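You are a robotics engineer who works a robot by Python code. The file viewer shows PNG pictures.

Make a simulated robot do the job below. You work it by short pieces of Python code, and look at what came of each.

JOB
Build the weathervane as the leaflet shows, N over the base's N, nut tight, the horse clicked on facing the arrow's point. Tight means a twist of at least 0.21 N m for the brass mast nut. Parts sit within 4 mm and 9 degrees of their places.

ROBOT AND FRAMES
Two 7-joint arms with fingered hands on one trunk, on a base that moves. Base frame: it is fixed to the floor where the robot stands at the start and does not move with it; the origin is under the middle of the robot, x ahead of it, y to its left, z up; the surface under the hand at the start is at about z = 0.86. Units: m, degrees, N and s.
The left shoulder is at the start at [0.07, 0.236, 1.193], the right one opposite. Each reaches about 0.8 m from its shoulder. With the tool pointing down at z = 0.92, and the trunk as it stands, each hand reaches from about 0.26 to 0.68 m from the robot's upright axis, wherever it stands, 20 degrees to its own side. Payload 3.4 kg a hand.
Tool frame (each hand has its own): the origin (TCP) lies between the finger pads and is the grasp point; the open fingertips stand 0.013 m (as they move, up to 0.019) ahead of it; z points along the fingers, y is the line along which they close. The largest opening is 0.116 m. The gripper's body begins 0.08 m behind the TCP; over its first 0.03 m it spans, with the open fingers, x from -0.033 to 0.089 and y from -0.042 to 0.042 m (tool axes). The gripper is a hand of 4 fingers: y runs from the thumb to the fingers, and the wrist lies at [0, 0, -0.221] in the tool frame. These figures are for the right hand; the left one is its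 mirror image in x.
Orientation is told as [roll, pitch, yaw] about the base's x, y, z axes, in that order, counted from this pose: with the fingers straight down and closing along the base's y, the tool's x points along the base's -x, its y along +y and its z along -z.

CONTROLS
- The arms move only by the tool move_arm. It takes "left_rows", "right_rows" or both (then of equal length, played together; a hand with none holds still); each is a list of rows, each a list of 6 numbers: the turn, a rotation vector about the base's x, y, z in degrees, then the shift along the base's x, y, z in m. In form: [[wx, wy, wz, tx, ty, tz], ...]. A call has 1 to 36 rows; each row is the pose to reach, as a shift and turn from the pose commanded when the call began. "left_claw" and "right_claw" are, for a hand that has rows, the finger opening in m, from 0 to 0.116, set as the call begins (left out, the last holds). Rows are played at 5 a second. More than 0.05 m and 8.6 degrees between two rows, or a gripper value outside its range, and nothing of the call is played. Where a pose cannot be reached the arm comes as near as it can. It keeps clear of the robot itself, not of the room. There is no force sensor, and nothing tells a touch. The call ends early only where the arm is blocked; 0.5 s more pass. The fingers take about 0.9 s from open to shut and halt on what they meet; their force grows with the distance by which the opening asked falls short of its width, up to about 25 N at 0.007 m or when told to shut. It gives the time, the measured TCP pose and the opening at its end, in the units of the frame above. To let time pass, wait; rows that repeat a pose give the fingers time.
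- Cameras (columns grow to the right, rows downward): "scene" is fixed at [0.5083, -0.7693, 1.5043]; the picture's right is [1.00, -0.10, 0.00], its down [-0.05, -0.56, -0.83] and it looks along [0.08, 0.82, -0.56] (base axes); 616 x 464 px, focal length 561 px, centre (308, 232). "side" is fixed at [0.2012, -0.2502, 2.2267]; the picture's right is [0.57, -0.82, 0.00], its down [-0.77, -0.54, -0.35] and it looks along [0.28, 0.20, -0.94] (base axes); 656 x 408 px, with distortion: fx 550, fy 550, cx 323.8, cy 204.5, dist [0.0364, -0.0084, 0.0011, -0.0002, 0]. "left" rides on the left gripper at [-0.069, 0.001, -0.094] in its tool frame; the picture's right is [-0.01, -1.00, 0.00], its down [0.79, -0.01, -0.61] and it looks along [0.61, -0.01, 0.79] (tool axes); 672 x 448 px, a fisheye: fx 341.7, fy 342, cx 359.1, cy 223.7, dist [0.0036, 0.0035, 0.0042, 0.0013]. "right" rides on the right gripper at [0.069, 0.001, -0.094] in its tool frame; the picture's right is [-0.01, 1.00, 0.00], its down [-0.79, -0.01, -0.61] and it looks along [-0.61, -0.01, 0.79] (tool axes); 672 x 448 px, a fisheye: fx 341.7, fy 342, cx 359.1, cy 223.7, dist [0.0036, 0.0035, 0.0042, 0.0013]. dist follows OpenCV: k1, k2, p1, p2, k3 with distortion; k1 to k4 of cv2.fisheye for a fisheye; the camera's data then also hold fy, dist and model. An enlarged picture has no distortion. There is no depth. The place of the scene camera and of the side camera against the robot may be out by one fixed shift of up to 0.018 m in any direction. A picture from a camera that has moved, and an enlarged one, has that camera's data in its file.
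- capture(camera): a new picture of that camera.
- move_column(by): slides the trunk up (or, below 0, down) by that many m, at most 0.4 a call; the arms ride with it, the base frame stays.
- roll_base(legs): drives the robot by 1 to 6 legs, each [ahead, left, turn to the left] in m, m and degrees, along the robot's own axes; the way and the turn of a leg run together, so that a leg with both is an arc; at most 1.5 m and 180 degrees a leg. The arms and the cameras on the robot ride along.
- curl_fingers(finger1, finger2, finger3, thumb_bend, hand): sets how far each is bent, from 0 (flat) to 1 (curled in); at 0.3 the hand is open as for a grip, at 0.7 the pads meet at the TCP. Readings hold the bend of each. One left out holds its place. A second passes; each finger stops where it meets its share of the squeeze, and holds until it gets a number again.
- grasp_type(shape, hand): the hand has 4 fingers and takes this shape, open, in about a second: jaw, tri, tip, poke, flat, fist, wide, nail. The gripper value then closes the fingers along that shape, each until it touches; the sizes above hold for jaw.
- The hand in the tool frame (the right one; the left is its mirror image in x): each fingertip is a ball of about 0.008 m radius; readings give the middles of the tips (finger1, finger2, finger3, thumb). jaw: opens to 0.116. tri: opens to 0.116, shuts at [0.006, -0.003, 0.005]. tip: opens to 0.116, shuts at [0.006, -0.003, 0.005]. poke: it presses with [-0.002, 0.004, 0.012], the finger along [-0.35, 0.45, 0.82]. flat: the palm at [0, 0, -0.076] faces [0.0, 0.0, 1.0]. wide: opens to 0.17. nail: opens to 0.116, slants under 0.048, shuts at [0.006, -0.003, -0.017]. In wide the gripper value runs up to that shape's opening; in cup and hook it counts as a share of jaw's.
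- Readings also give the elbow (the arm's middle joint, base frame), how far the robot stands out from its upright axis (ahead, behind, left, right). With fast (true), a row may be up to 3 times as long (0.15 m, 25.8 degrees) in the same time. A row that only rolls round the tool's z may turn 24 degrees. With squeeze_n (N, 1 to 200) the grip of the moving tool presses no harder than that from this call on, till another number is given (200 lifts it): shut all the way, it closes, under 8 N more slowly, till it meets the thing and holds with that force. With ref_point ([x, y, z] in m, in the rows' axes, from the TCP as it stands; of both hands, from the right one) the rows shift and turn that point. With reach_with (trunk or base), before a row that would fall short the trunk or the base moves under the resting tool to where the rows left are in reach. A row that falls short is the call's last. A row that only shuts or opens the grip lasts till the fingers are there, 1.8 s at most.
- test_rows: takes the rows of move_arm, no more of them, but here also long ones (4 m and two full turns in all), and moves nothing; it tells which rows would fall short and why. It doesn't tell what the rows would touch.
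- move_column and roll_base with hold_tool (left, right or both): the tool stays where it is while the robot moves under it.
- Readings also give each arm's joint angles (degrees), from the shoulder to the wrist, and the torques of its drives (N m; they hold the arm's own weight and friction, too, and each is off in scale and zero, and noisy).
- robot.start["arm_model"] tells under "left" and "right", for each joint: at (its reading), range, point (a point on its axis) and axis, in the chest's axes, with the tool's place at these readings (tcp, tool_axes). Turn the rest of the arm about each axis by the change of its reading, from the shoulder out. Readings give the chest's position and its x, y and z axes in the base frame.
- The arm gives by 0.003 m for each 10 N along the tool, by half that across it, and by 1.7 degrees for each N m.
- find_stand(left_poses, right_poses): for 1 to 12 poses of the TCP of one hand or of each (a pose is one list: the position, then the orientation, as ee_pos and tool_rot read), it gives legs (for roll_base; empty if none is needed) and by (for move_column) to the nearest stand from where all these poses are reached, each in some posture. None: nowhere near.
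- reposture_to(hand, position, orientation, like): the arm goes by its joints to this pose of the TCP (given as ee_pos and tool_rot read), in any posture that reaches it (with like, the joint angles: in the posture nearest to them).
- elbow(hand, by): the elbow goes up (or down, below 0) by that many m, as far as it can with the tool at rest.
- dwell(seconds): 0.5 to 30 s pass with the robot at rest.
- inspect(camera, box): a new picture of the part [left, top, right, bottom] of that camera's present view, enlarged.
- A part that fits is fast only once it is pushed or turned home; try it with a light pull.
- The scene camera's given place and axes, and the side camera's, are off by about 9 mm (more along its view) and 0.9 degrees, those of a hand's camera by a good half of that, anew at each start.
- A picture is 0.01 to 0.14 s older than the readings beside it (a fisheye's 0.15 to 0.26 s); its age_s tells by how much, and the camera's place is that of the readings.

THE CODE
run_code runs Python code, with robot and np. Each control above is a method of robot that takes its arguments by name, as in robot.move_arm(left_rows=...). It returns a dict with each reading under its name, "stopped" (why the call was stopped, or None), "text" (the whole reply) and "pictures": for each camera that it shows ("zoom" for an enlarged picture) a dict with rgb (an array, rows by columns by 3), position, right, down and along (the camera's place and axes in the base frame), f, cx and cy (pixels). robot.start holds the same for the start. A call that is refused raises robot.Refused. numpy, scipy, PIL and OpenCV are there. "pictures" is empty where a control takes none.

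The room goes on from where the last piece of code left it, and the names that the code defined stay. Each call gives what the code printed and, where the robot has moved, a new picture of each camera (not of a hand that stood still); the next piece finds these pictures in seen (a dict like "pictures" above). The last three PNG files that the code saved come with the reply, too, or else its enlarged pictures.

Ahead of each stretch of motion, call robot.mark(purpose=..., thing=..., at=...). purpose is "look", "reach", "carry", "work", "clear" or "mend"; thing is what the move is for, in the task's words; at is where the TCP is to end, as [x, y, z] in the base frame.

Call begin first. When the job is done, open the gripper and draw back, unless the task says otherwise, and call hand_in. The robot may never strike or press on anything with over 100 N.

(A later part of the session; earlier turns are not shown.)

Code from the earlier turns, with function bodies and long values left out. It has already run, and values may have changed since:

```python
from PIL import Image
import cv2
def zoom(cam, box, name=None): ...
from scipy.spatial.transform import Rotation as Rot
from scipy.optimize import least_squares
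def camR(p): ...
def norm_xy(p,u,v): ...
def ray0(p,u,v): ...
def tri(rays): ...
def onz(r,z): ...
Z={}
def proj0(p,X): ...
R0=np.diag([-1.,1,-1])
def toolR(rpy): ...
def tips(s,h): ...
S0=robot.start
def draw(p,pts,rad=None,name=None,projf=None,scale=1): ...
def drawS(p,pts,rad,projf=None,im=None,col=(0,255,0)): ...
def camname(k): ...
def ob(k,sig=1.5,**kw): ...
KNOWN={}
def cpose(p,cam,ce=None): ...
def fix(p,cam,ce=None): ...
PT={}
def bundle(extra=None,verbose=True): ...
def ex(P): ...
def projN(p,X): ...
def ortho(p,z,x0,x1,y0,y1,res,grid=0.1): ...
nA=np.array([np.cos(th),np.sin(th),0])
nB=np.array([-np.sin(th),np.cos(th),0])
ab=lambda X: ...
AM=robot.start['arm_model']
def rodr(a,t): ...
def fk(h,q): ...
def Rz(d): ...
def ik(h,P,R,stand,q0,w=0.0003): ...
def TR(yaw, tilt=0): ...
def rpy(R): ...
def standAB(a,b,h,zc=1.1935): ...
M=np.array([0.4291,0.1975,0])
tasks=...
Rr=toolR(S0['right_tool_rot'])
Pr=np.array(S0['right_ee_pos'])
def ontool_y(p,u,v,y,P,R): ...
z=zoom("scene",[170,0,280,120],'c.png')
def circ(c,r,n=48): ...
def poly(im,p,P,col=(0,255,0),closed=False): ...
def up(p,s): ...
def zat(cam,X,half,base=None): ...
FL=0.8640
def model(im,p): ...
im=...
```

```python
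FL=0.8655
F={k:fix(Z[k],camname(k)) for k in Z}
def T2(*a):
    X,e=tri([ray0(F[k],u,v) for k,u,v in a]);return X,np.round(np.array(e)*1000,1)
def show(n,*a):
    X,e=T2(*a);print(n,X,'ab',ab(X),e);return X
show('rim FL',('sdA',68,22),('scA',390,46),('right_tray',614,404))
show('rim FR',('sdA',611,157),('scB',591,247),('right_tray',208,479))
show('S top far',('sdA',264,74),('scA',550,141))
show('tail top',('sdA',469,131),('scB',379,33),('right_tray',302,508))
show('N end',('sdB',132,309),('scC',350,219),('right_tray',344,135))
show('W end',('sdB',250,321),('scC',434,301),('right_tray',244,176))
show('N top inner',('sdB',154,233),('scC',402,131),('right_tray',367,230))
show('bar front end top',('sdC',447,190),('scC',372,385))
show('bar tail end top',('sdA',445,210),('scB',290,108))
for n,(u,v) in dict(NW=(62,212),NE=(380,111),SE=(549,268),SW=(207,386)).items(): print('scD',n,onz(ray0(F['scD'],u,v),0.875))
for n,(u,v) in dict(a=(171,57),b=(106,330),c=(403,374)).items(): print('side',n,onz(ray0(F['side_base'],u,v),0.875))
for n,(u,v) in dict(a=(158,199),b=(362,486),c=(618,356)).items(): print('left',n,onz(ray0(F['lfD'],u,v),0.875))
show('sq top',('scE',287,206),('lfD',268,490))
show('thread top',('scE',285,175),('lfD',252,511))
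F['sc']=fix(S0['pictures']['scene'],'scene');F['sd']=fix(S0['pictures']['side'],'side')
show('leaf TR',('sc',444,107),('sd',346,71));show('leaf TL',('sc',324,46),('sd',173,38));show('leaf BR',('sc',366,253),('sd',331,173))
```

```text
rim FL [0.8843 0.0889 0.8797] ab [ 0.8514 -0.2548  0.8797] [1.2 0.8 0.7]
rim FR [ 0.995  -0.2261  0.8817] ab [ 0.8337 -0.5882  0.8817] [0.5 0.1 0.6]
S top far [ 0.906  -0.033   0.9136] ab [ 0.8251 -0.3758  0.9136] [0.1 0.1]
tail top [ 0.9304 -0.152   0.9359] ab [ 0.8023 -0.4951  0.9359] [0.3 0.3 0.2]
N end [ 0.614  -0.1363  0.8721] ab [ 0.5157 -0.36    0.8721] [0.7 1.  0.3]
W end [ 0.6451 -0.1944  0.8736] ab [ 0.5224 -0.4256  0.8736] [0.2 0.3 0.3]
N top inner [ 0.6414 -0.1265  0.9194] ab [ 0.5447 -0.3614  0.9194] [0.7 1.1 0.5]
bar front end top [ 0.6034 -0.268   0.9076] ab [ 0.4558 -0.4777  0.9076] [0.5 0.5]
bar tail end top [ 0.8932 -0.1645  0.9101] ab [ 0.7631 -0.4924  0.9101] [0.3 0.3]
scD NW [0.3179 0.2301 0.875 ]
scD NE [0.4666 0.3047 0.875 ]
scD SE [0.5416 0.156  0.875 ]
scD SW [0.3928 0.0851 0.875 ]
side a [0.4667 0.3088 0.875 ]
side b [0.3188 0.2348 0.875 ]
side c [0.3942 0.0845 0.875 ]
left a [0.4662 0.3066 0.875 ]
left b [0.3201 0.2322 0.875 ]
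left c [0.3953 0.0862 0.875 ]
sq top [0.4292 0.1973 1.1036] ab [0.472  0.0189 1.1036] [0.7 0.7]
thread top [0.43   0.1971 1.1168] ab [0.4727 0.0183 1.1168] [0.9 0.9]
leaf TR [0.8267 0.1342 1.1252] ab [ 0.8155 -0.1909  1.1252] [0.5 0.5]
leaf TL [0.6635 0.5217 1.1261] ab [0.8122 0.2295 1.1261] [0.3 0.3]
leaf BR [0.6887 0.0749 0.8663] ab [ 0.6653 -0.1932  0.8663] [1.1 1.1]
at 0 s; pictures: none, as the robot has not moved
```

```python
ST=dict(S0)
def pose(h,s=None):
    s=s or ST;return np.array(s[h+'_ee_pos'],float),toolR(s[h+'_tool_rot'])
CMD={h:pose(h) for h in('left','right')}
def upd(r):
    global ST
    for k,v in r.items():
        if k!='pictures': ST[k]=v
    return r
def path(P0,R0_,wps,blend=2.0):
    # wps: (P,R,vmax m/row[,wmax deg/row]); returns list of poses, corners rounded
    sub=10;Ps=[np.array(P0,float)];Qs=[Rot.from_matrix(R0_).as_quat()]
    Pa,Ra=np.array(P0,float),R0_
    for w in wps:
        Pb=np.array(w[0],float);Rb=Ra if w[1] is None else w[1];v=w[2] if len(w)>2 else 0.04;om=w[3] if len(w)>3 else 7.8
        rv=Rot.from_matrix(Rb@Ra.T).as_rotvec()
        n=max(1,int(np.ceil(sub*max(np.linalg.norm(Pb-Pa)/v,np.degrees(np.linalg.norm(rv))/om))))
        for i in range(1,n+1):
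            Ps.append(Pa+(Pb-Pa)*i/n);q=(Rot.from_rotvec(rv*i/n)*Rot.from_matrix(Ra)).as_quat()
            Qs.append(q if q@Qs[-1]>0 else -q)
        Pa,Ra=Pb,Rb
    A=np.hstack([np.array(Ps),np.array(Qs)]);k=max(1,int(blend*sub))
    A=np.vstack([np.repeat(A[:1],k-1,0),A,np.repeat(A[-1:],k-1,0)])
    A=np.stack([np.convolve(A[:,j],np.ones(k)/k,'valid') for j in range(7)],1)
    n=max(1,int(np.ceil((len(A)-1)/sub)));idx=np.linspace(0,len(A)-1,n+1)[1:]
    B=np.stack([np.interp(idx,np.arange(len(A)),A[:,j]) for j in range(7)],1)
    return [(b[:3],Rot.from_quat(b[3:]).as_matrix()) for b in B]
def torows(P0,R0_,ps):
    return [[float(x) for x in np.r_[np.degrees(Rot.from_matrix(R@R0_.T).as_rotvec()),P-P0]] for P,R in ps]
def report(r,hs=('right',)):
    print('t',r['time_s'],'stopped:',r['stopped'],'chest',r.get('chest position'))
    for h in hs:
        print(h,r[h+'_ee_pos'],r[h+'_tool_rot'],'grip',r[h+'_grip_width'],'| err mm',np.round((np.array(r[h+'_ee_pos'])-CMD[h][0])*1000,1),'q',r[h+'_joint angles'],'tq',r[h+'_joint torques'])
def go(right=None,left=None,test=False,blend=2.0,quiet=False,**kw):
    ps={h:path(*CMD[h],w,blend) for h,w in(('right',right),('left',left)) if w is not None}
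    n=max(len(p) for p in ps.values())
    for h in ps: ps[h]+= [ps[h][-1]]*(n-len(ps[h]))
    if test:
        idx=sorted(set(np.round(np.linspace(0,n-1,min(n,36))).astype(int)))
        r=robot.test_rows(**{h+'_rows':torows(*CMD[h],[ps[h][i] for i in idx]) for h in ps});print(n,'rows:',r['text']);return r
    for i in range(0,n,36):
        r=robot.move_arm(**{h+'_rows':torows(*CMD[h],ps[h][i:i+36]) for h in ps},**kw);upd(r)
        for h in ps: CMD[h]=ps[h][i:i+36][-1]
        if r['stopped']:
            print('STOPPED',r['text'])
            for h in ps: CMD[h]=pose(h)
            break
        kw={k:v for k,v in kw.items() if 'claw' not in k}
    if not quiet: report(r,list(ps))
    return r
def mark(p,t,at): robot.mark(purpose=p,thing=t,at=[round(float(x),4) for x in at])
P,R=CMD['left']
mark('clear','mast tip (left hand lifted off it before the base moves)',P+[0,0,0.045])
r=go(left=[(P+[0,0,0.045],None,0.025)])
print(r['text'])
st=standAB(0.02,-0.30,48);th_=np.radians(st[2]);D=np.array([st[0],st[1],0])
v=Rz(-st[2]/2)@D*(th_/2)/np.sin(th_/2);print(st,v)
mark('reach','large ball (stand from which tray and mast are in reach)',[0.441,0.008,1.146])
r=upd(robot.roll_base(legs=[[float(v[0]),float(v[1]),float(st[2])]]));print(r['text'])
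for h in CMD: CMD[h]=pose(h)
```

```text
t 2.1 stopped: None chest [0.0031, -0.0005, 1.1937]
left [0.4407, 0.1327, 1.221] [0.0, 0.1, 0.0] grip 0.1159 | err mm [-1.   0.5  0.3] q [117.7, 32.8, -81.2, 87.5, -66.0, 113.6, -28.3] tq [11.79, -0.78, 5.32, 0.12, 0.02, 0.14, 0.03]
time_s: 2.1
left_ee_pos: [0.4407, 0.1327, 1.221]
left_tool_rot: [0.0, 0.1, 0.0]
left_grip_width: 0.1159
left_shape: jaw
left_bend: [0.3, 0.3, 0.3, 0.3]
left_fingertips: [[-0.0189, 0.0654, 0.0046], [0.0191, 0.0662, 0.0046], [0.0187, -0.0662, 0.0049], [-0.0187, -0.0661, 0.0046]]
left_joint angles: [117.7, 32.8, -81.2, 87.5, -66.0, 113.6, -28.3]
left_joint torques: [11.79, -0.78, 5.32, 0.12, 0.02, 0.14, 0.03]
left_elbow: [0.2859, 0.363, 1.3115]
right_ee_pos: [0.3619, -0.1939, 1.1458]
right_tool_rot: [0.1, 0.1, 0.0]
right_grip_width: 0.1159
right_shape: jaw
right_bend: [0.3, 0.3, 0.3, 0.3]
right_fingertips: [[0.0187, 0.066, 0.0055], [-0.019, 0.0662, 0.005], [-0.0193, -0.0658, 0.0048], [0.0194, -0.0667, 0.005]]
right_joint angles: [-8.0, 144.0, 31.2, 119.6, -35.8, 76.2, 132.4]
right_joint torques: [6.14, 2.88, 3.33, -4.62, -0.04, 0.04, -0.01]
right_elbow: [0.1232, -0.3859, 1.4202]
left joints allow a turn about the tool's z of: [140.0, -230.0]
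trunk travel left (down, up): [-0.7, 0.24]
robot x, y, heading: [0.0011, 0.0017, -0.0]
stands out: [0.536, 0.263, 0.429, 0.459]
chest position: [0.0031, -0.0005, 1.1937]
chest axes: [[1.0, 0.0, -0.0023], [0.0, 1.0, 0.0002], [0.0023, -0.0002, 1.0]]
(np.float64(0.1328120335773285), np.float64(-0.26974240255668847), 70.4, 1.1935) [-0.0501 -0.3165  0.    ]
time_s: 5.6
left_ee_pos: [0.1679, 0.1863, 1.2213]
left_tool_rot: [-0.1, 0.1, 68.7]
left_grip_width: 0.1159
left_shape: jaw
left_bend: [0.3, 0.3, 0.3, 0.3]
left_fingertips: [[-0.0189, 0.0654, 0.0046], [0.0191, 0.0662, 0.0046], [0.0187, -0.0662, 0.0049], [-0.0187, -0.0661, 0.0046]]
left_joint angles: [117.7, 32.7, -81.1, 87.5, -65.9, 113.7, -28.2]
left_joint torques: [11.48, -0.59, 4.98, -0.01, -0.04, 0.05, 0.0]
left_elbow: [-0.0981, 0.1251, 1.312]
right_ee_pos: [0.4423, -0.0088, 1.1467]
right_tool_rot: [-0.1, 0.0, 68.6]
right_grip_width: 0.1159
right_shape: jaw
right_bend: [0.3, 0.3, 0.3, 0.3]
right_fingertips: [[0.0187, 0.066, 0.0055], [-0.019, 0.0662, 0.005], [-0.0193, -0.0658, 0.0048], [0.0194, -0.0667, 0.005]]
right_joint angles: [-8.0, 144.0, 31.2, 119.6, -35.8, 76.2, 132.4]
right_joint torques: [6.43, 2.49, 3.36, -4.48, -0.01, 0.04, -0.01]
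right_elbow: [0.5317, -0.2949, 1.4169]
trunk travel left (down, up): [-0.7, 0.24]
robot x, y, heading: [0.1289, -0.2727, 68.7]
stands out: [0.536, 0.263, 0.429, 0.458]
chest position: [0.1299, -0.2694, 1.1945]
chest axes: [[0.3644, 0.9312, -0.0023], [-0.9312, 0.3644, -0.0002], [0.0007, 0.0022, 1.0]]
at 6 s; pictures: scene, right, left, side
```

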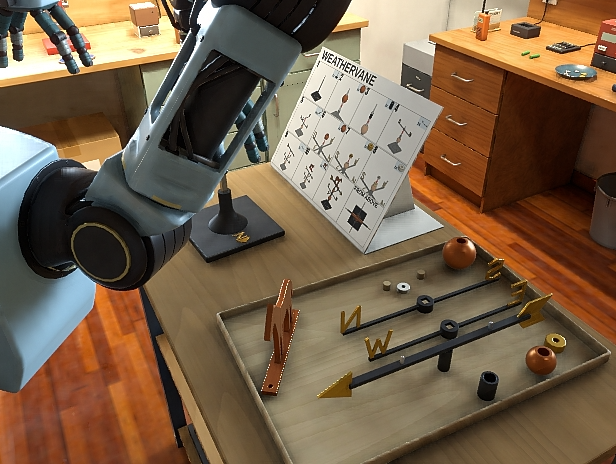

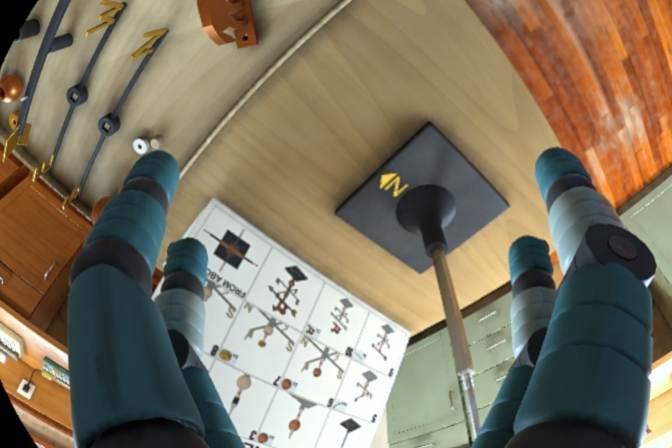

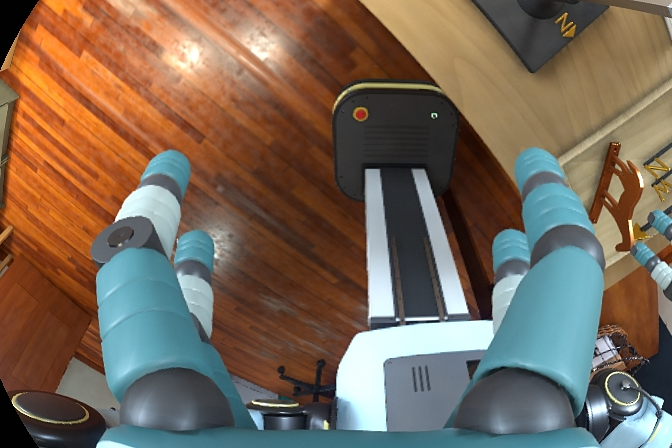

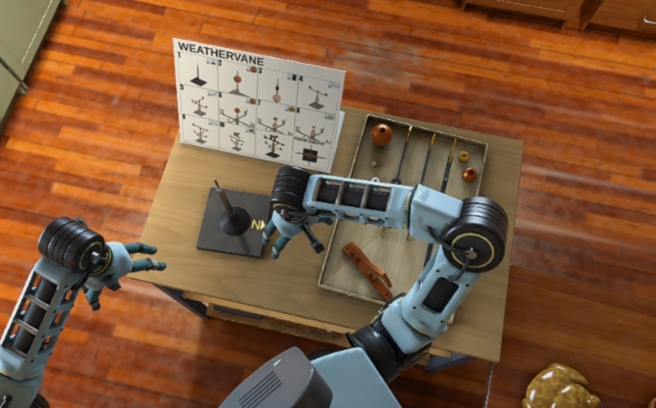

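```python
def marks(p,names,s=1):
    q=up(p,s) if s!=1 else p
    im=q['rgb'].copy()
    for n in names:
        X=PT[n] if isinstance(n,str) else n
        u,v=projN(q,X)[0]
        if 0<=u<im.shape[1] and 0<=v<im.shape[0]:
            cv2.circle(im,(int(u*8),int(v*8)),10,(255,0,0),-1,cv2.LINE_AA,3)
            if isinstance(n,str): print(n,np.round(projN(p,X)[0],1),end='; ')
    print();return im
Z['rt1a']=zoom('right',[320,110,520,310]);Z['rt1b']=zoom('right',[10,20,170,180]);Z['rt1c']=zoom('right',[400,310,540,448]);Z['lf1a']=zoom('left',[480,0,640,120]);Z['sd1a']=zoom('side',[190,168,300,260])
NM=[n for n in PT if n not in KNOWN]
Image.fromarray(np.hstack([marks(fix(Z[k],camname(k)),NM) for k in('rt1a','rt1b')])).save('a.png')
Image.fromarray(np.hstack([marks(fix(Z[k],camname(k)),NM) for k in('rt1c','lf1a')])).save('b.png')
Image.fromarray(marks(fix(Z['sd1a'],'side'),NM,2)).save('c.png')
```

```text
Nfar [189.3 275.7]; Nnear [242.8 226.9]; Ntip [193.9 233. ]; collar [363.7 463.1]; 
atip [288.5  79.6]; dow1 [458.5 664.7]; dow2 [487.  626.7]; ew [328.9 544.9]; hF [507.6 224.2]; hR [589.2 508.4]; ns [404.1 597.2]; nut [174.7 557.1]; pinF [215.  330.3]; pinT [185.  520.1]; sball [110.1 494.7]; sleeve [105.6 376.1]; washer [464.9 628.7]; 
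mtip [344.6 555.2]; 
Nfar [334.8 280.4]; Nnear [272.3 333.2]; Ntip [311.9 327.5]; collar [355.  161.3]; hR [401.3 637.7]; 
Nfar [404.3 231.8]; Nnear [393.9 280.1]; Ntip [419.6 259.3]; collar [262.6 197.6]; mtip [192.2  50.7];
at 6 s; pictures: a.png, b.png, c.png
```

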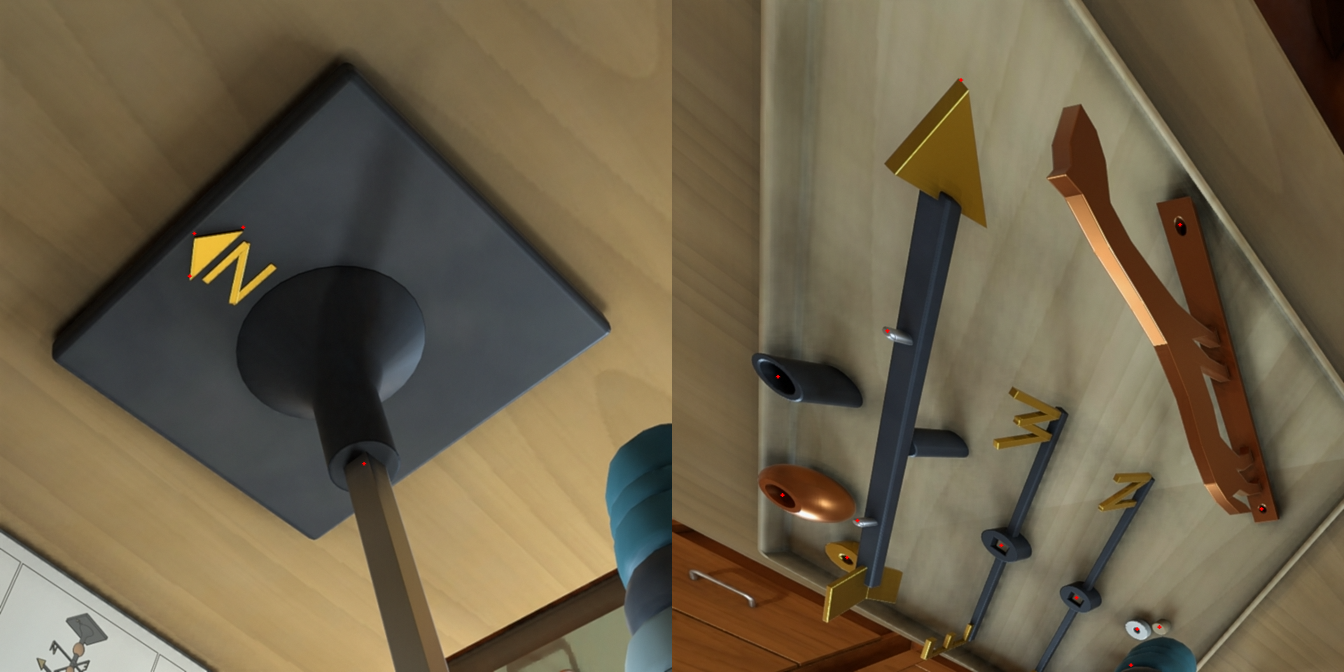

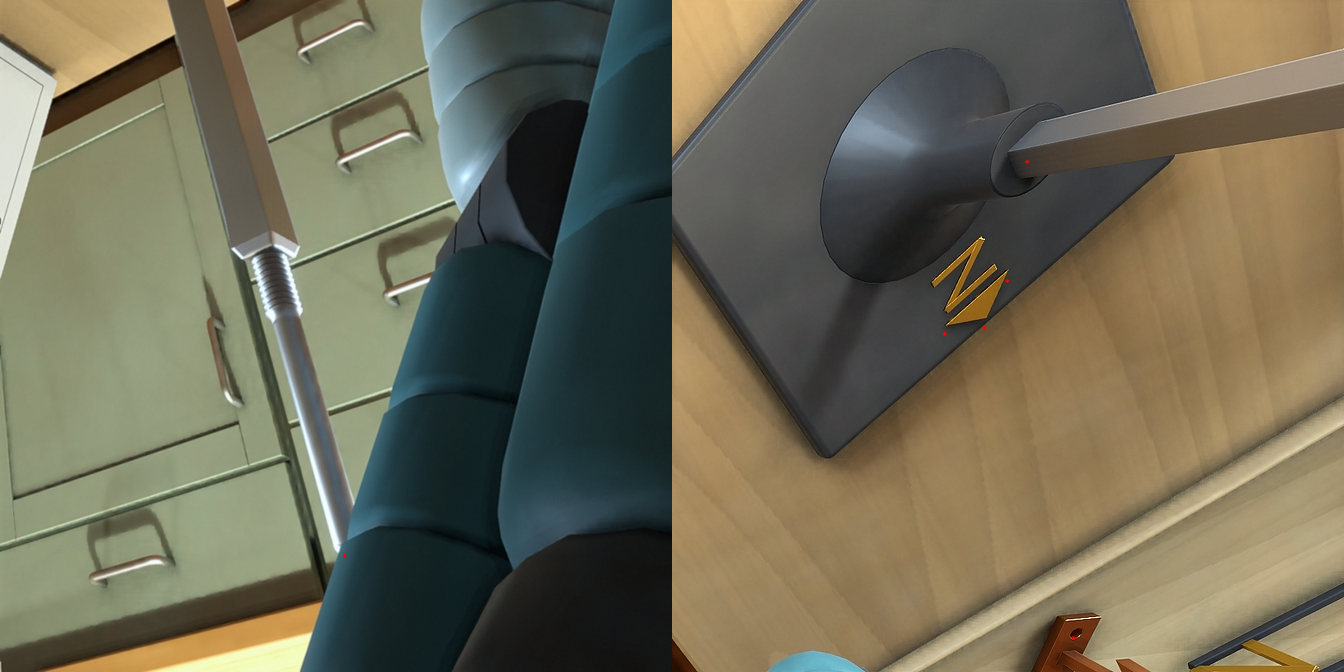

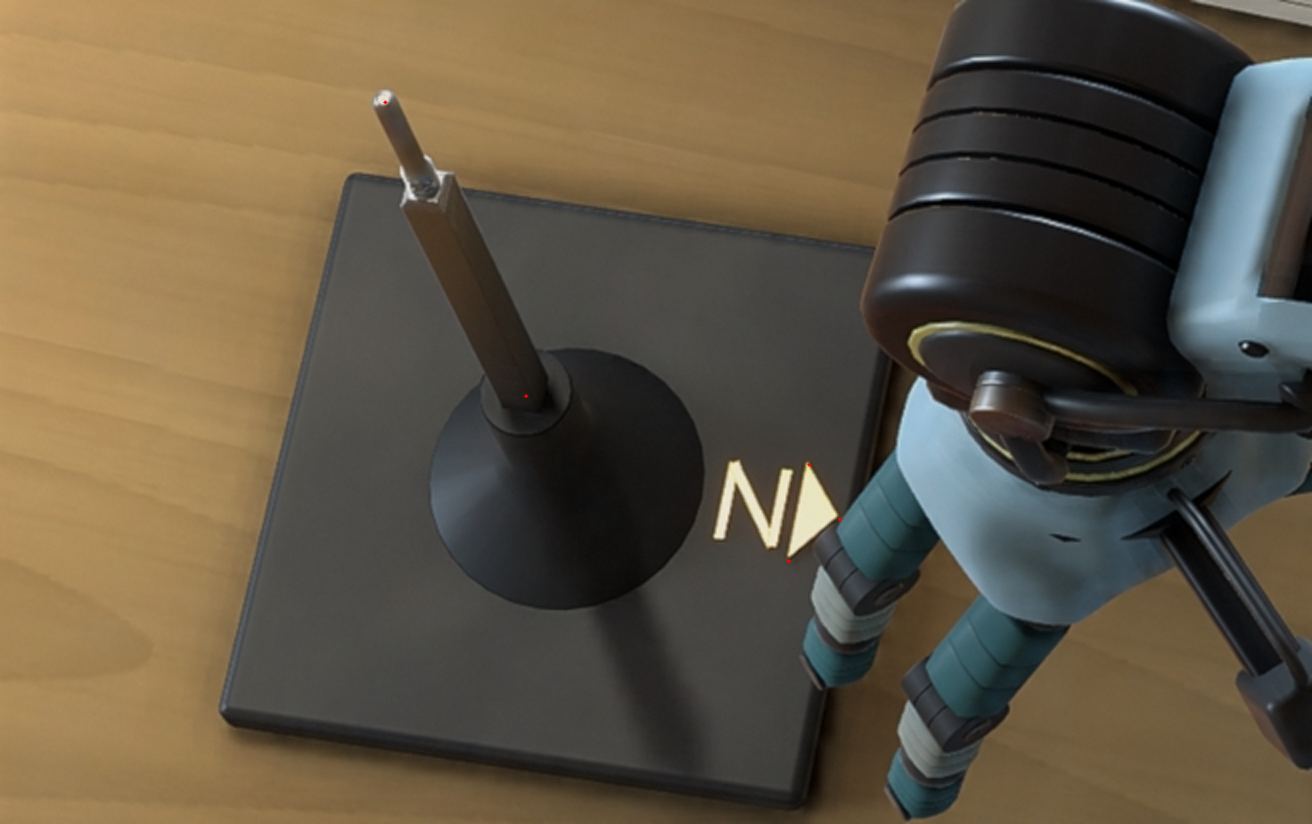

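```python
ob('rt1a',2.5,Nfar=(190,279),Nnear=(243,231),Ntip=(194,236),collar=(363,466))
ob('rt1b',2.5,atip=(292,82),dow2=(488,628),ew=(329,547),hF=(508,226),hR=(590,510),ns=(404,599),nut=(174,559),sball=(109,496),sleeve=(105,378),washer=(466,631),pinF=(213,331),pinT=(183,522))
ob('lf1a',3,Nfar=(335,270),Nnear=(274,326),Ntip=(314,318),collar=(358,150))
ob('sd1a',1.5,mtip=(192.3,49),collar=(263,197),Nfar=(403.5,231.5),Nnear=(394.5,279),Ntip=(419,257.5))
bundle(ex)
M=np.r_[PT['mtip'][:2],0]
def TL(psi,tilt): return Rz(psi+180)@Rot.from_euler('y',tilt,degrees=True).as_matrix()@R0
RL=TL(-18,35);PL=np.array([0.163,0.284,1.19])-RL@[-0.069,0,-0.094];print(PL)
Rb=TR(58,40);Cb=np.r_[PT['ball'][:2],PT['ball'][2]-0.027]
Gb=Cb-Rb[:,2]*0.009
wp=[(Gb-Rb[:,2]*0.16+[0,0,0.01],Rb),(Gb-Rb[:,2]*0.075,Rb,0.03)]
go(right=wp+[(Gb,Rb),(Gb+[0,0,0.1],Rb),(np.r_[0.70,0.02,1.21],TR(66,40)),(M+[0,0,1.21],TR(80,40)),(M+[0,0,0.98],TR(80,40))],left=[(PL,RL)],test=True);
```

```text
scene [-0.0221 -0.6851  0.8411] [ 1.9662  1.6788 11.1352]
side [-0.41   -0.0657 -0.2712] [-5.9925 -2.225  -2.8749]
left [ 0.0014 -0.0526  0.6128] [ 1.6362  0.2533 -0.2353]
right [-0.0639  0.078  -0.1261] [ 0.9304 -4.268  11.2531]
Nfar [0.4725 0.1434 0.8763] [0.6582 0.9127 1.3765]
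Nnear [0.4461 0.1306 0.8758] [0.617  0.8466 1.3635]
Ntip [0.4646 0.1262 0.8758] [0.6324 0.8605 1.3507]
atip [ 0.558  -0.2827  0.9086] [1.0388 0.8158 1.0922]
ball [0.8483 0.0224 0.9188] [1.6379 1.5498 1.4393]
collar [0.4289 0.1982 0.9496] [0.6269 0.8096 1.0677]
dow1 [ 0.772  -0.0051  0.877 ] [1.4215 1.3295 1.3278]
dow2 [ 0.7055 -0.0285  0.877 ] [1.2412 1.1484 1.326 ]
ew [ 0.7799 -0.145   0.8804] [1.5098 1.1596 1.2658]
hF [ 0.4973 -0.2269  0.8718] [0.9014 0.794  1.2133]
hR [ 0.5392 -0.0798  0.8718] [0.918  0.7904 1.2203]
mtip [0.4291 0.1981 1.1605] [0.6583 0.7545 0.7864]
ns [ 0.7578 -0.0844  0.8804] [1.3919 1.1619 1.2669]
nut [ 0.9288 -0.1927  0.8796] [2.0651 1.4556 1.5195]
pinF [ 0.6787 -0.2397  0.9236] [1.2934 0.9507 1.1495]
pinT [ 0.8219 -0.189   0.924 ] [1.6177 1.2104 1.22  ]
sball [ 0.8877 -0.2314  0.9001] [1.9215 1.344  1.3826]
sleeve [ 0.7955 -0.2683  0.8997] [1.668  1.1723 1.2712]
washer [ 0.7338 -0.0352  0.8725] [1.3441 1.2357 1.4616]
[0.268  0.2499 1.1526]
40 rows: every row is in reach
left fingertips at the last pose, as now bent (base frame): [[0.235, 0.19, 1.138], [0.264, 0.18, 1.16], [0.305, 0.306, 1.16], [0.276, 0.315, 1.138]]
right fingertips at the last pose, as now bent (base frame): [[0.362, 0.199, 0.964], [0.367, 0.228, 0.988], [0.497, 0.205, 0.988], [0.492, 0.176, 0.964]]
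at 6 s; pictures: scene, side
```

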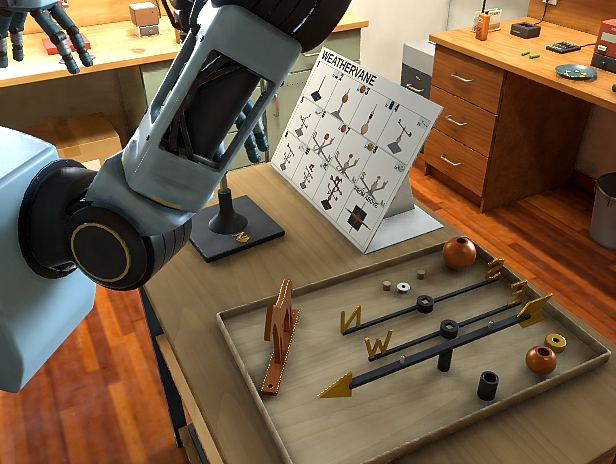

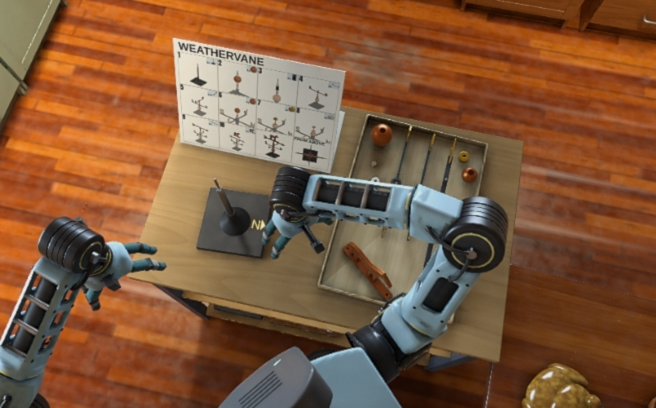

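```python
mark('reach','large ball',Gb)
r=go(right=wp,left=[(PL,RL)],right_claw=0.064)
print(r['right_fingertips'],r['right_elbow'])
Z['rt2']=zoom('right',[230,70,490,300]);p=fix(Z['rt2'],'right');im=marks(p,['ball','dow1']);drawS(p,[Cb],0.0295,im=im);drawS(p,tips(ST,'right'),0.008,im=im,col=(255,255,0));Image.fromarray(im).save('a.png')
```

```text
t 10.0 stopped: None chest [0.1307, -0.2715, 1.1948]
right [0.8203, -0.0217, 0.9563] [0.0, -39.8, 58.2] grip 0.0641 | err mm [0.6 1.7 0.2] q [34.5, 104.0, -55.3, 103.7, -99.5, 29.8, 114.2] tq [5.12, 10.26, 6.08, -0.91, -0.2, -0.52, 0.01]
left [0.267, 0.248, 1.1525] [-0.1, 34.8, 161.8] grip 0.1159 | err mm [-1.  -1.9 -0.1] q [110.7, 36.7, -95.0, 80.2, -51.3, 74.2, 46.0] tq [12.89, -1.07, 5.97, 0.02, 0.26, -0.24, -0.02]
[[0.0195, 0.0406, 0.0049], [-0.0193, 0.0413, 0.0053], [-0.0189, -0.0406, 0.0049], [0.0188, -0.0405, 0.0049]] [0.6206, -0.4044, 1.2377]
ball [326.6 325.6];
at 10 s; pictures: scene, right, left, side, a.png
```

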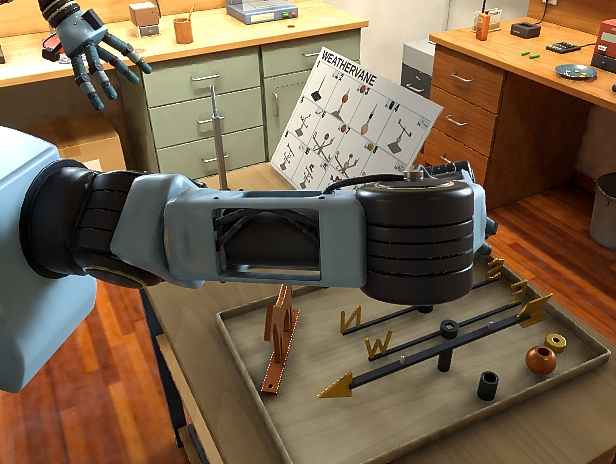

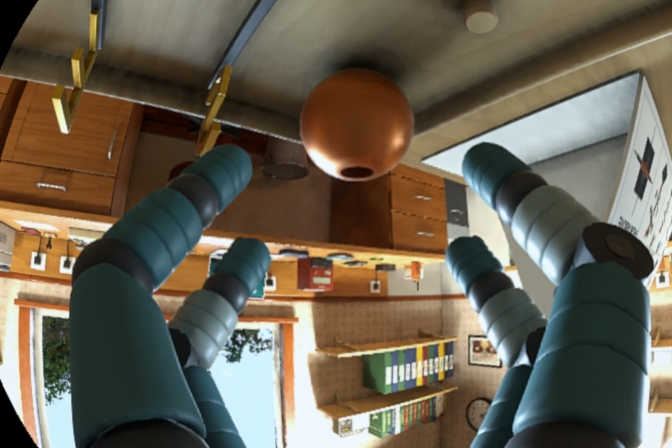

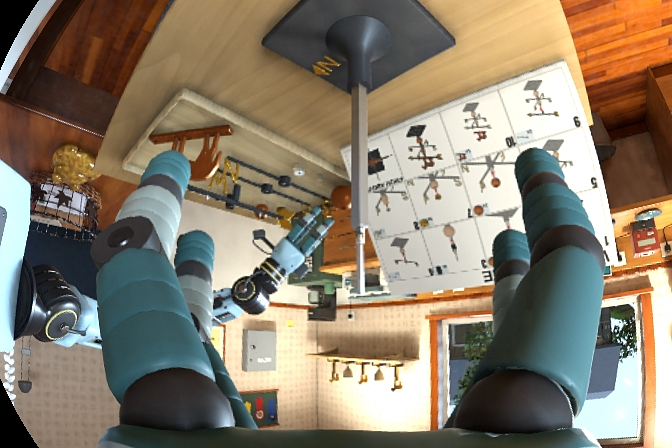

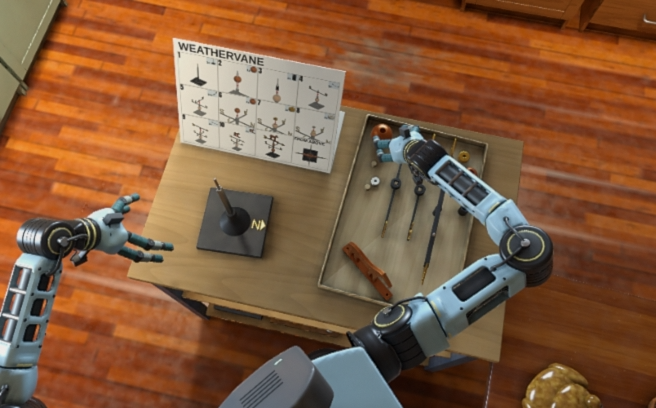

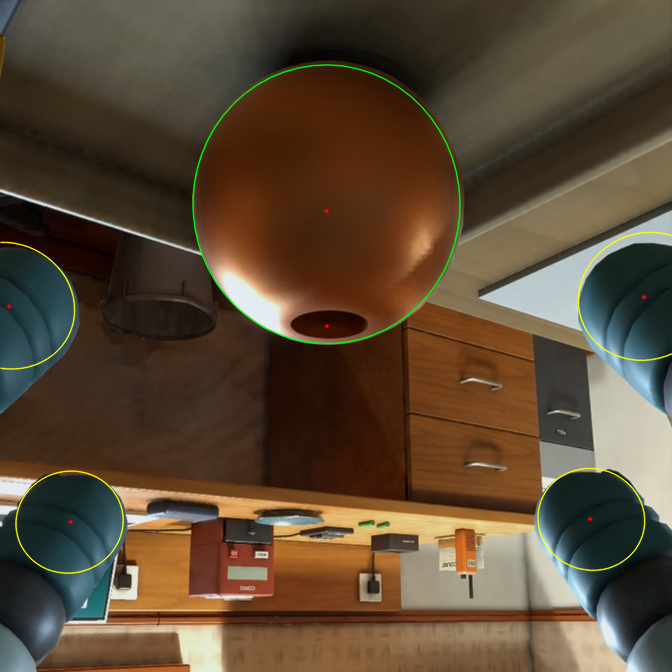

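```python
def rebase(h='right'): CMD[h]=pose(h)
def flip(im): return np.ascontiguousarray(im[::-1,::-1])
Z['lf2a']=zoom('left',[315,210,405,310]);Z['lf2b']=zoom('left',[255,0,465,150])
def mastmodel(im,p,M):
    for z,r in((1.1605,0.003),(1.1168,0.003),(1.1168,0.004),(1.1036,0.004),(0.9496,0.0125)): poly(im,p,circ(M+[0,0,z],r))
    sq=np.array([[1,1,0],[1,-1,0],[-1,-1,0],[-1,1,0]])*0.0055@Rz(26.8).T
    poly(im,p,M+sq+[0,0,1.1015],(255,0,0),True)
    for s in sq: poly(im,p,[M+s+[0,0,1.1015],M+s+[0,0,0.9496]],(255,0,0))
ims=[]
for k in('lf2a','lf2b'):
    p=fix(Z[k],'left');im=marks(p,['mtip','collar','Ntip','Nfar','Nnear']);mastmodel(im,p,M);ims.append(im)
Image.fromarray(np.hstack([Z['lf2a']['rgb'],ims[0]])).save('a.png');Image.fromarray(ims[1]).save('b.png')
rebase()
Cb=Cb+Rb[:,1]*0.0004
Gb=Cb-Rb[:,2]*0.003
mark('reach','large ball',Gb)
r=go(right=[(Gb-Rb[:,2]*0.02,Rb,0.03),(Gb,Rb,0.012)])
Z['rt3']=zoom('right',[200,70,520,350]);p=fix(Z['rt3'],'right');im=marks(p,['ball']);drawS(p,[Cb],0.030,im=im);Image.fromarray(im).save('c.png')
```

```text
mtip [340.6 560.8]; 
collar [333.1 417.5]; Ntip [208.5 372.7]; Nfar [249.3 377.1]; Nnear [199.4 340.8]; 
t 11.6 stopped: None chest [0.1308, -0.2713, 1.1948]
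right [0.8453, 0.0205, 0.8949] [0.0, -39.8, 58.2] grip 0.0641 | err mm [-1.6 -0.5  0.8] q [33.3, 86.5, -53.2, 88.0, -106.2, 31.4, 110.5] tq [7.26, 9.83, 6.42, -0.48, -0.22, -0.48, 0.0]
ball [316. 528.];
at 12 s; pictures: scene, right, side, a.png, b.png, c.png
```

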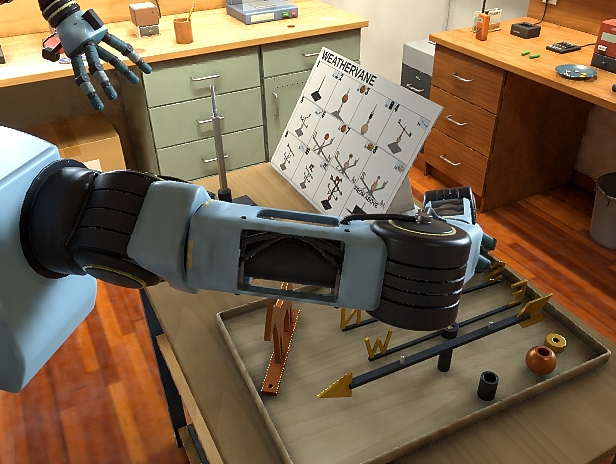

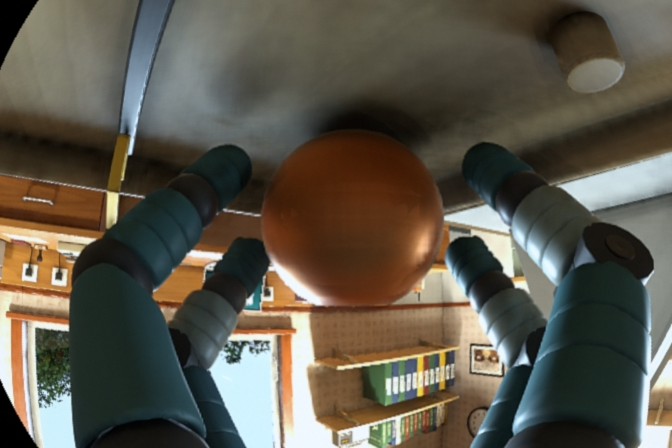

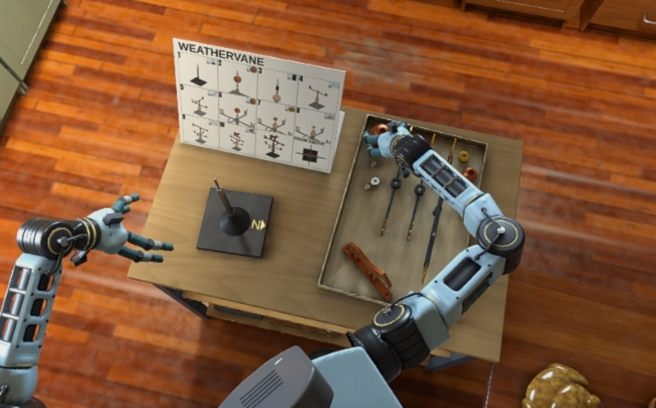

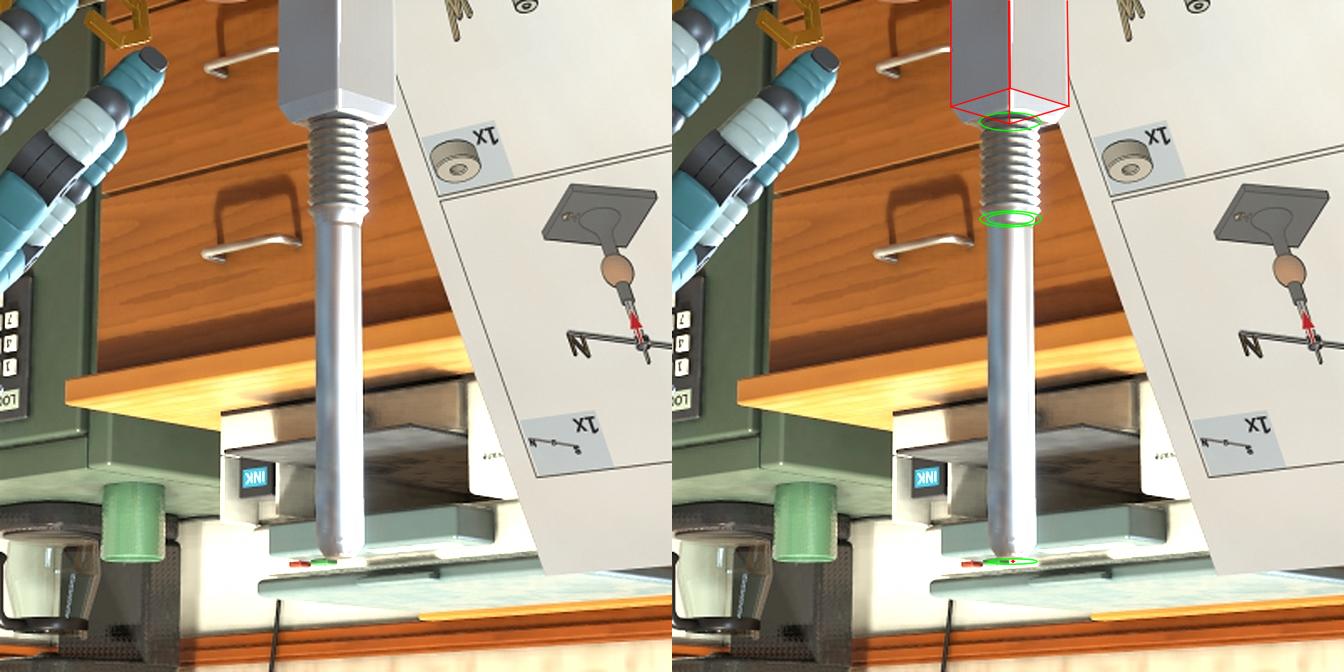

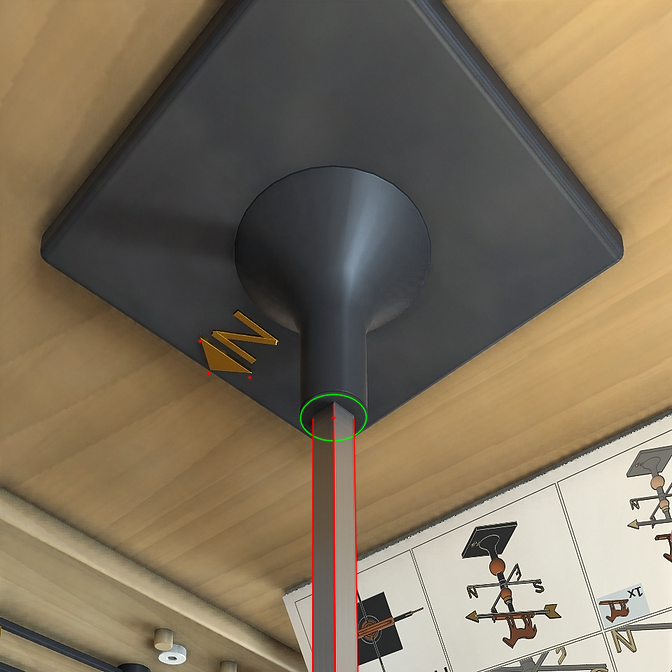

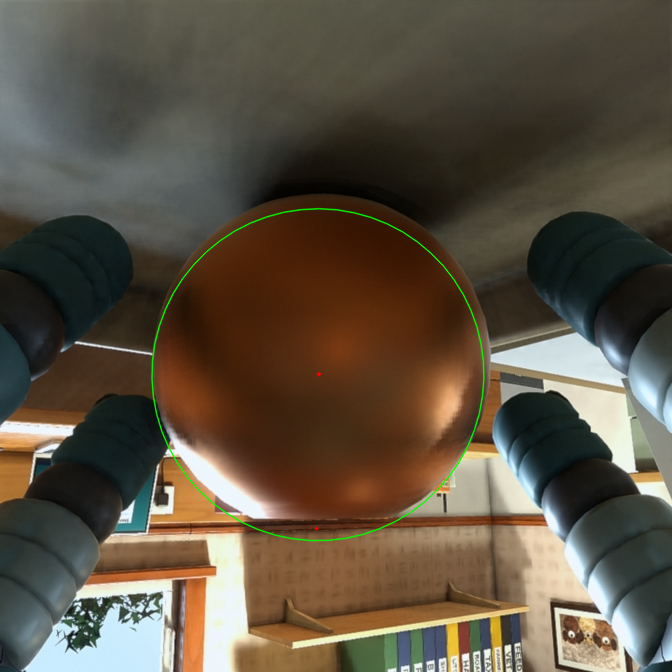

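```python
def edgepts(p,C,r,angs,span=0.004,sm=1.0):
    img=cv2.GaussianBlur(p['rgb'].astype(np.float32),(0,0),sm)
    d=C-p['position'];L=np.linalg.norm(d);d=d/L;a=np.cross(p['down'],d);a/=np.linalg.norm(a);b=np.cross(d,a);out=[]
    for t in np.radians(angs):
        rs=np.linspace(r-span,r+span,81)*L/np.sqrt(L*L-r*r)
        uv=projN(p,C+rs[:,None]*(np.cos(t)*a+np.sin(t)*b)).astype(np.float32)
        c=cv2.remap(img,uv[None,:,0],uv[None,:,1],cv2.INTER_LINEAR)[0]
        g=np.linalg.norm(np.gradient(np.log(c+10),axis=0),axis=1);out.append(uv[np.argmax(g[2:-2])+2])
    return np.array(out)
def conefit(p,uv):
    D=np.array([ray0(p,u,v)[1] for u,v in uv])
    def f(x): 
        a=x[:3]/np.linalg.norm(x[:3]);return np.r_[(np.arccos(D@a)-x[3])*p['f'],np.linalg.norm(x[:3])-1]
    m=D.mean(0);m/=np.linalg.norm(m);s=least_squares(f,np.r_[m,np.arccos(D@m).mean()],loss='cauchy')
    return s.x[:3]/np.linalg.norm(s.x[:3]),s.x[3],np.median(np.abs(s.fun))
out=[]
for k in('rt2','rt3'):
    p=fix(Z[k],'right');uv=edgepts(p,Cb,0.030,np.r_[-240:-105:5,-75:60:5]);d,al,e=conefit(p,uv)
    print(k,p['position']+d*0.030/np.sin(al),0.030/np.sin(al),e,projN(p,p['position']+d));out.append((p['position'],d,al))
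    im=p['rgb'].copy()
    for u,v in uv: cv2.circle(im,(int(u),int(v)),2,(0,255,0),-1)
    Image.fromarray(im).save(k+'.png')
X,e=tri([o[:2] for o in out]);print(X,e,[np.linalg.norm(X-o[0])*np.sin(o[2]) for o in out],Cb)
P,R=pose('right');p=fix(Z['rt3'],'right');print('in tool',R.T@(out[1][0]+out[1][1]*0.03/np.sin(out[1][2])-P), 'cam in tool',R.T@(p['position']-P))
```

```text
rt2 [0.8493 0.0248 0.8903] 0.1829521286488917 0.5344002769144363 [[328.0879 210.4696]]
rt3 [0.8484 0.0242 0.8895] 0.11337829804352031 0.9262768606998798 [[321.3278 363.1838]]
[0.851  0.0278 0.8884] [0.00020084688281622788, 0.0002008468828164803] [np.float64(0.030653876699188936), np.float64(0.03122960724022359)] [0.848  0.0226 0.8918]
in tool [-0.0002 -0.0007  0.0072] cam in tool [ 0.0681  0.002  -0.0833]
at 12 s; pictures: rt2.png, rt3.png
```

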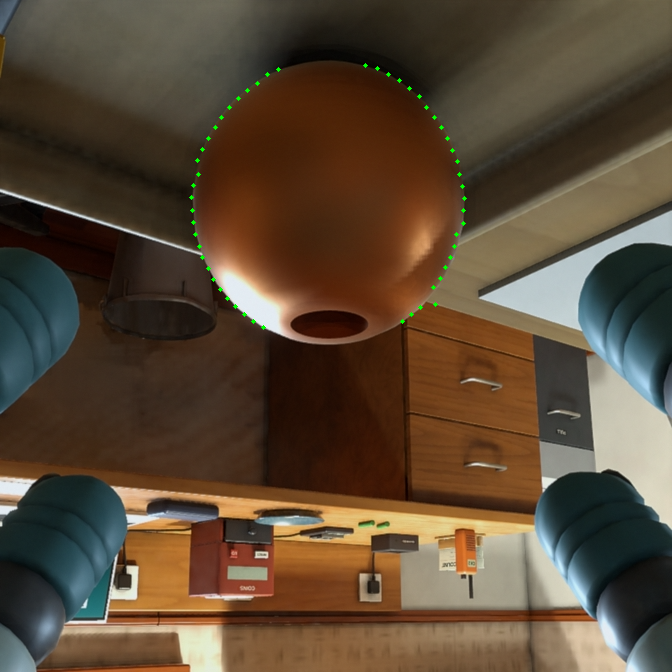

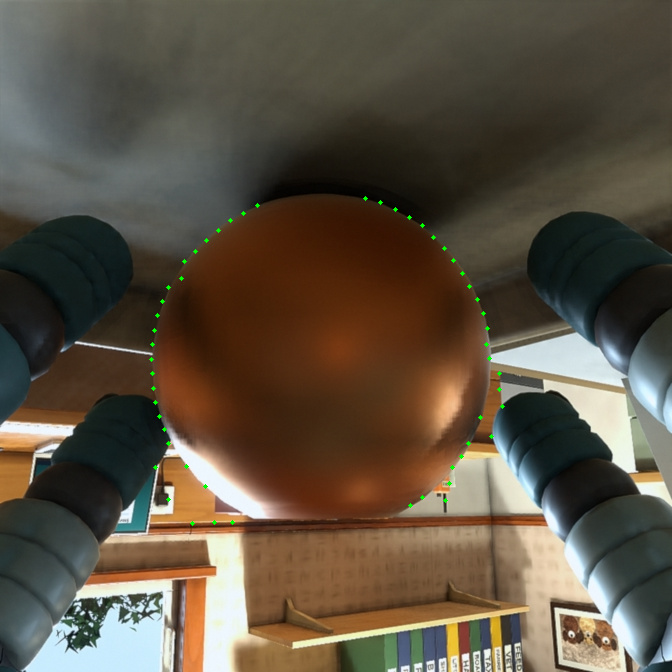

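```python
def grip(w,h='right',n=2,**kw):
    r=upd(robot.move_arm(**{h+'_rows':[[0.]*6]*n,h+'_claw':w},**kw));print('grip',r[h+'_grip_width'],r['stopped'],np.array(r[h+'_fingertips']).round(4).tolist(),r[h+'_bend']);return r
rebase();P,R=CMD['right']
go(right=[(P+R@[0,-0.0005,0.0032],None,0.01)],blend=0.5)
grip(0.0,squeeze_n=15)
Z['rt4']=zoom('right',[200,70,520,350]);p=fix(Z['rt4'],'right')
P,R=pose('right');uv=edgepts(p,P+R@[0,0,0.004],0.030,np.r_[-240:-105:5,-75:60:5]);d,al,e=conefit(p,uv);print('in tool',R.T@(p['position']+d*0.03/np.sin(al)-P),e)
```

```text
t 12.4 stopped: None chest [0.1314, -0.2708, 1.1934]
right [0.8456, 0.0207, 0.892] [-0.1, -39.8, 57.9] grip 0.0649 | err mm [-1.2 -1.3 -0.4] q [33.4, 85.7, -53.2, 87.2, -107.0, 31.5, 110.9] tq [6.52, 10.4, 6.16, -0.96, -0.45, -0.62, -0.13]
grip 0.039 None [[0.0189, 0.0272, 0.0042], [-0.0192, 0.028, 0.005], [-0.0198, -0.0286, 0.0046], [0.019, -0.0267, 0.0044]] [0.57, 0.56, 0.56, 0.57]
in tool [-0.0033 -0.0005  0.0003] 1.4139300143756723
at 14 s; pictures: scene, right, side, 073_zoom.png
```

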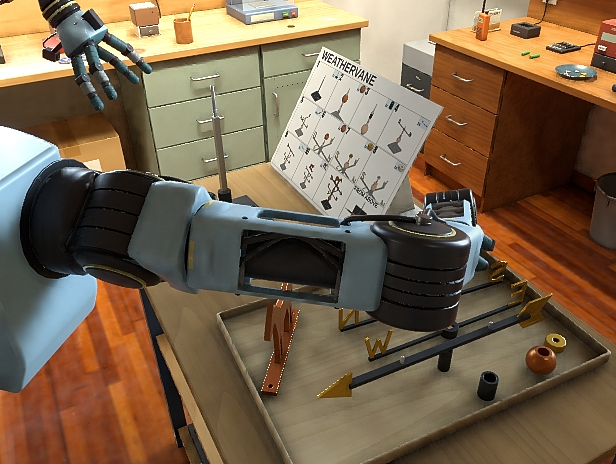

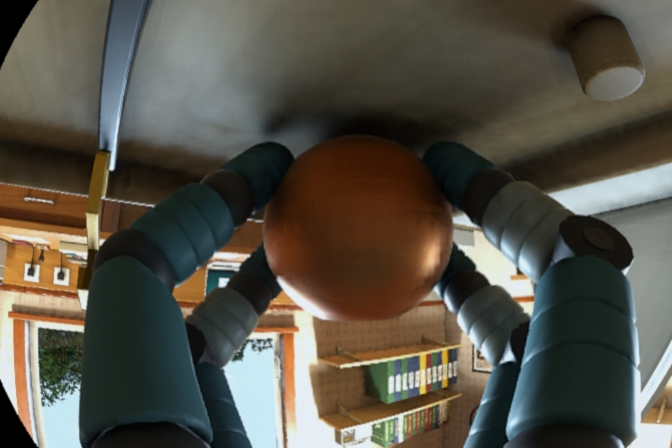

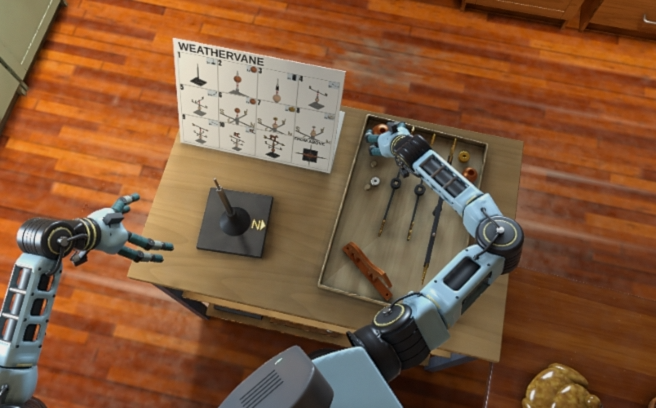

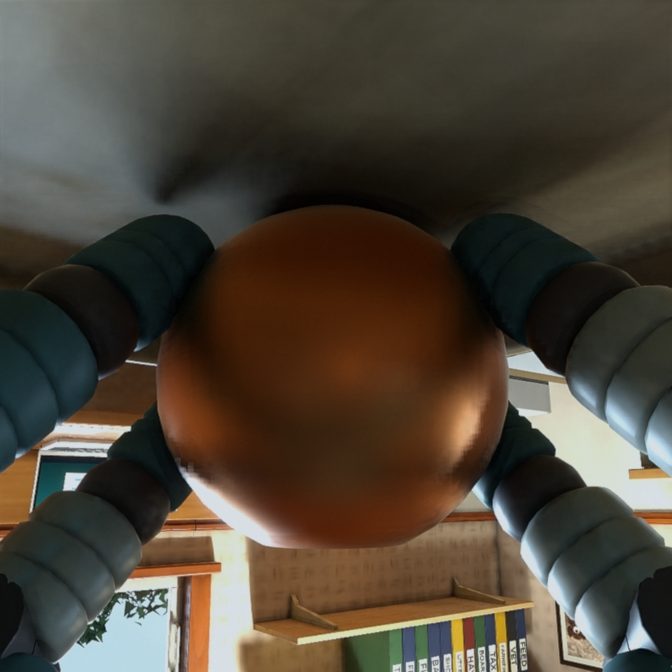

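```python
P,R=CMD['right'];Rm=TR(80,40);ballT=np.array([-0.001,-0.0005,0.002])
Pm=M+[0,0,1.199]-Rm@ballT
mark('carry','large ball',M+[0,0,0.977]-Rm@ballT)
r=go(right=[(P+[0,0,0.05],None,0.02),(np.r_[0.74,-0.01,1.16],TR(64,40)),(np.r_[0.56,0.11,1.215],TR(74,40)),(Pm+[0,0,0.012],Rm),(Pm,Rm,0.01)])
Z['lf5']=zoom('left',[285,255,435,405]);Z['rt5']=zoom('right',[200,0,520,350])
```

```text
t 20.1 stopped: None chest [0.1312, -0.2695, 1.193]
right [0.4296, 0.1956, 1.199] [0.4, -40.2, 79.5] grip 0.0379 | err mm [ 1.4 -0.6 -0.9] q [85.7, 33.4, -52.2, 107.4, -118.4, 101.5, 139.2] tq [12.27, -0.11, 5.63, -0.37, -0.5, -0.46, -0.05]
at 20 s; pictures: scene, right, side, 076_zoom.png, 077_zoom.png
```

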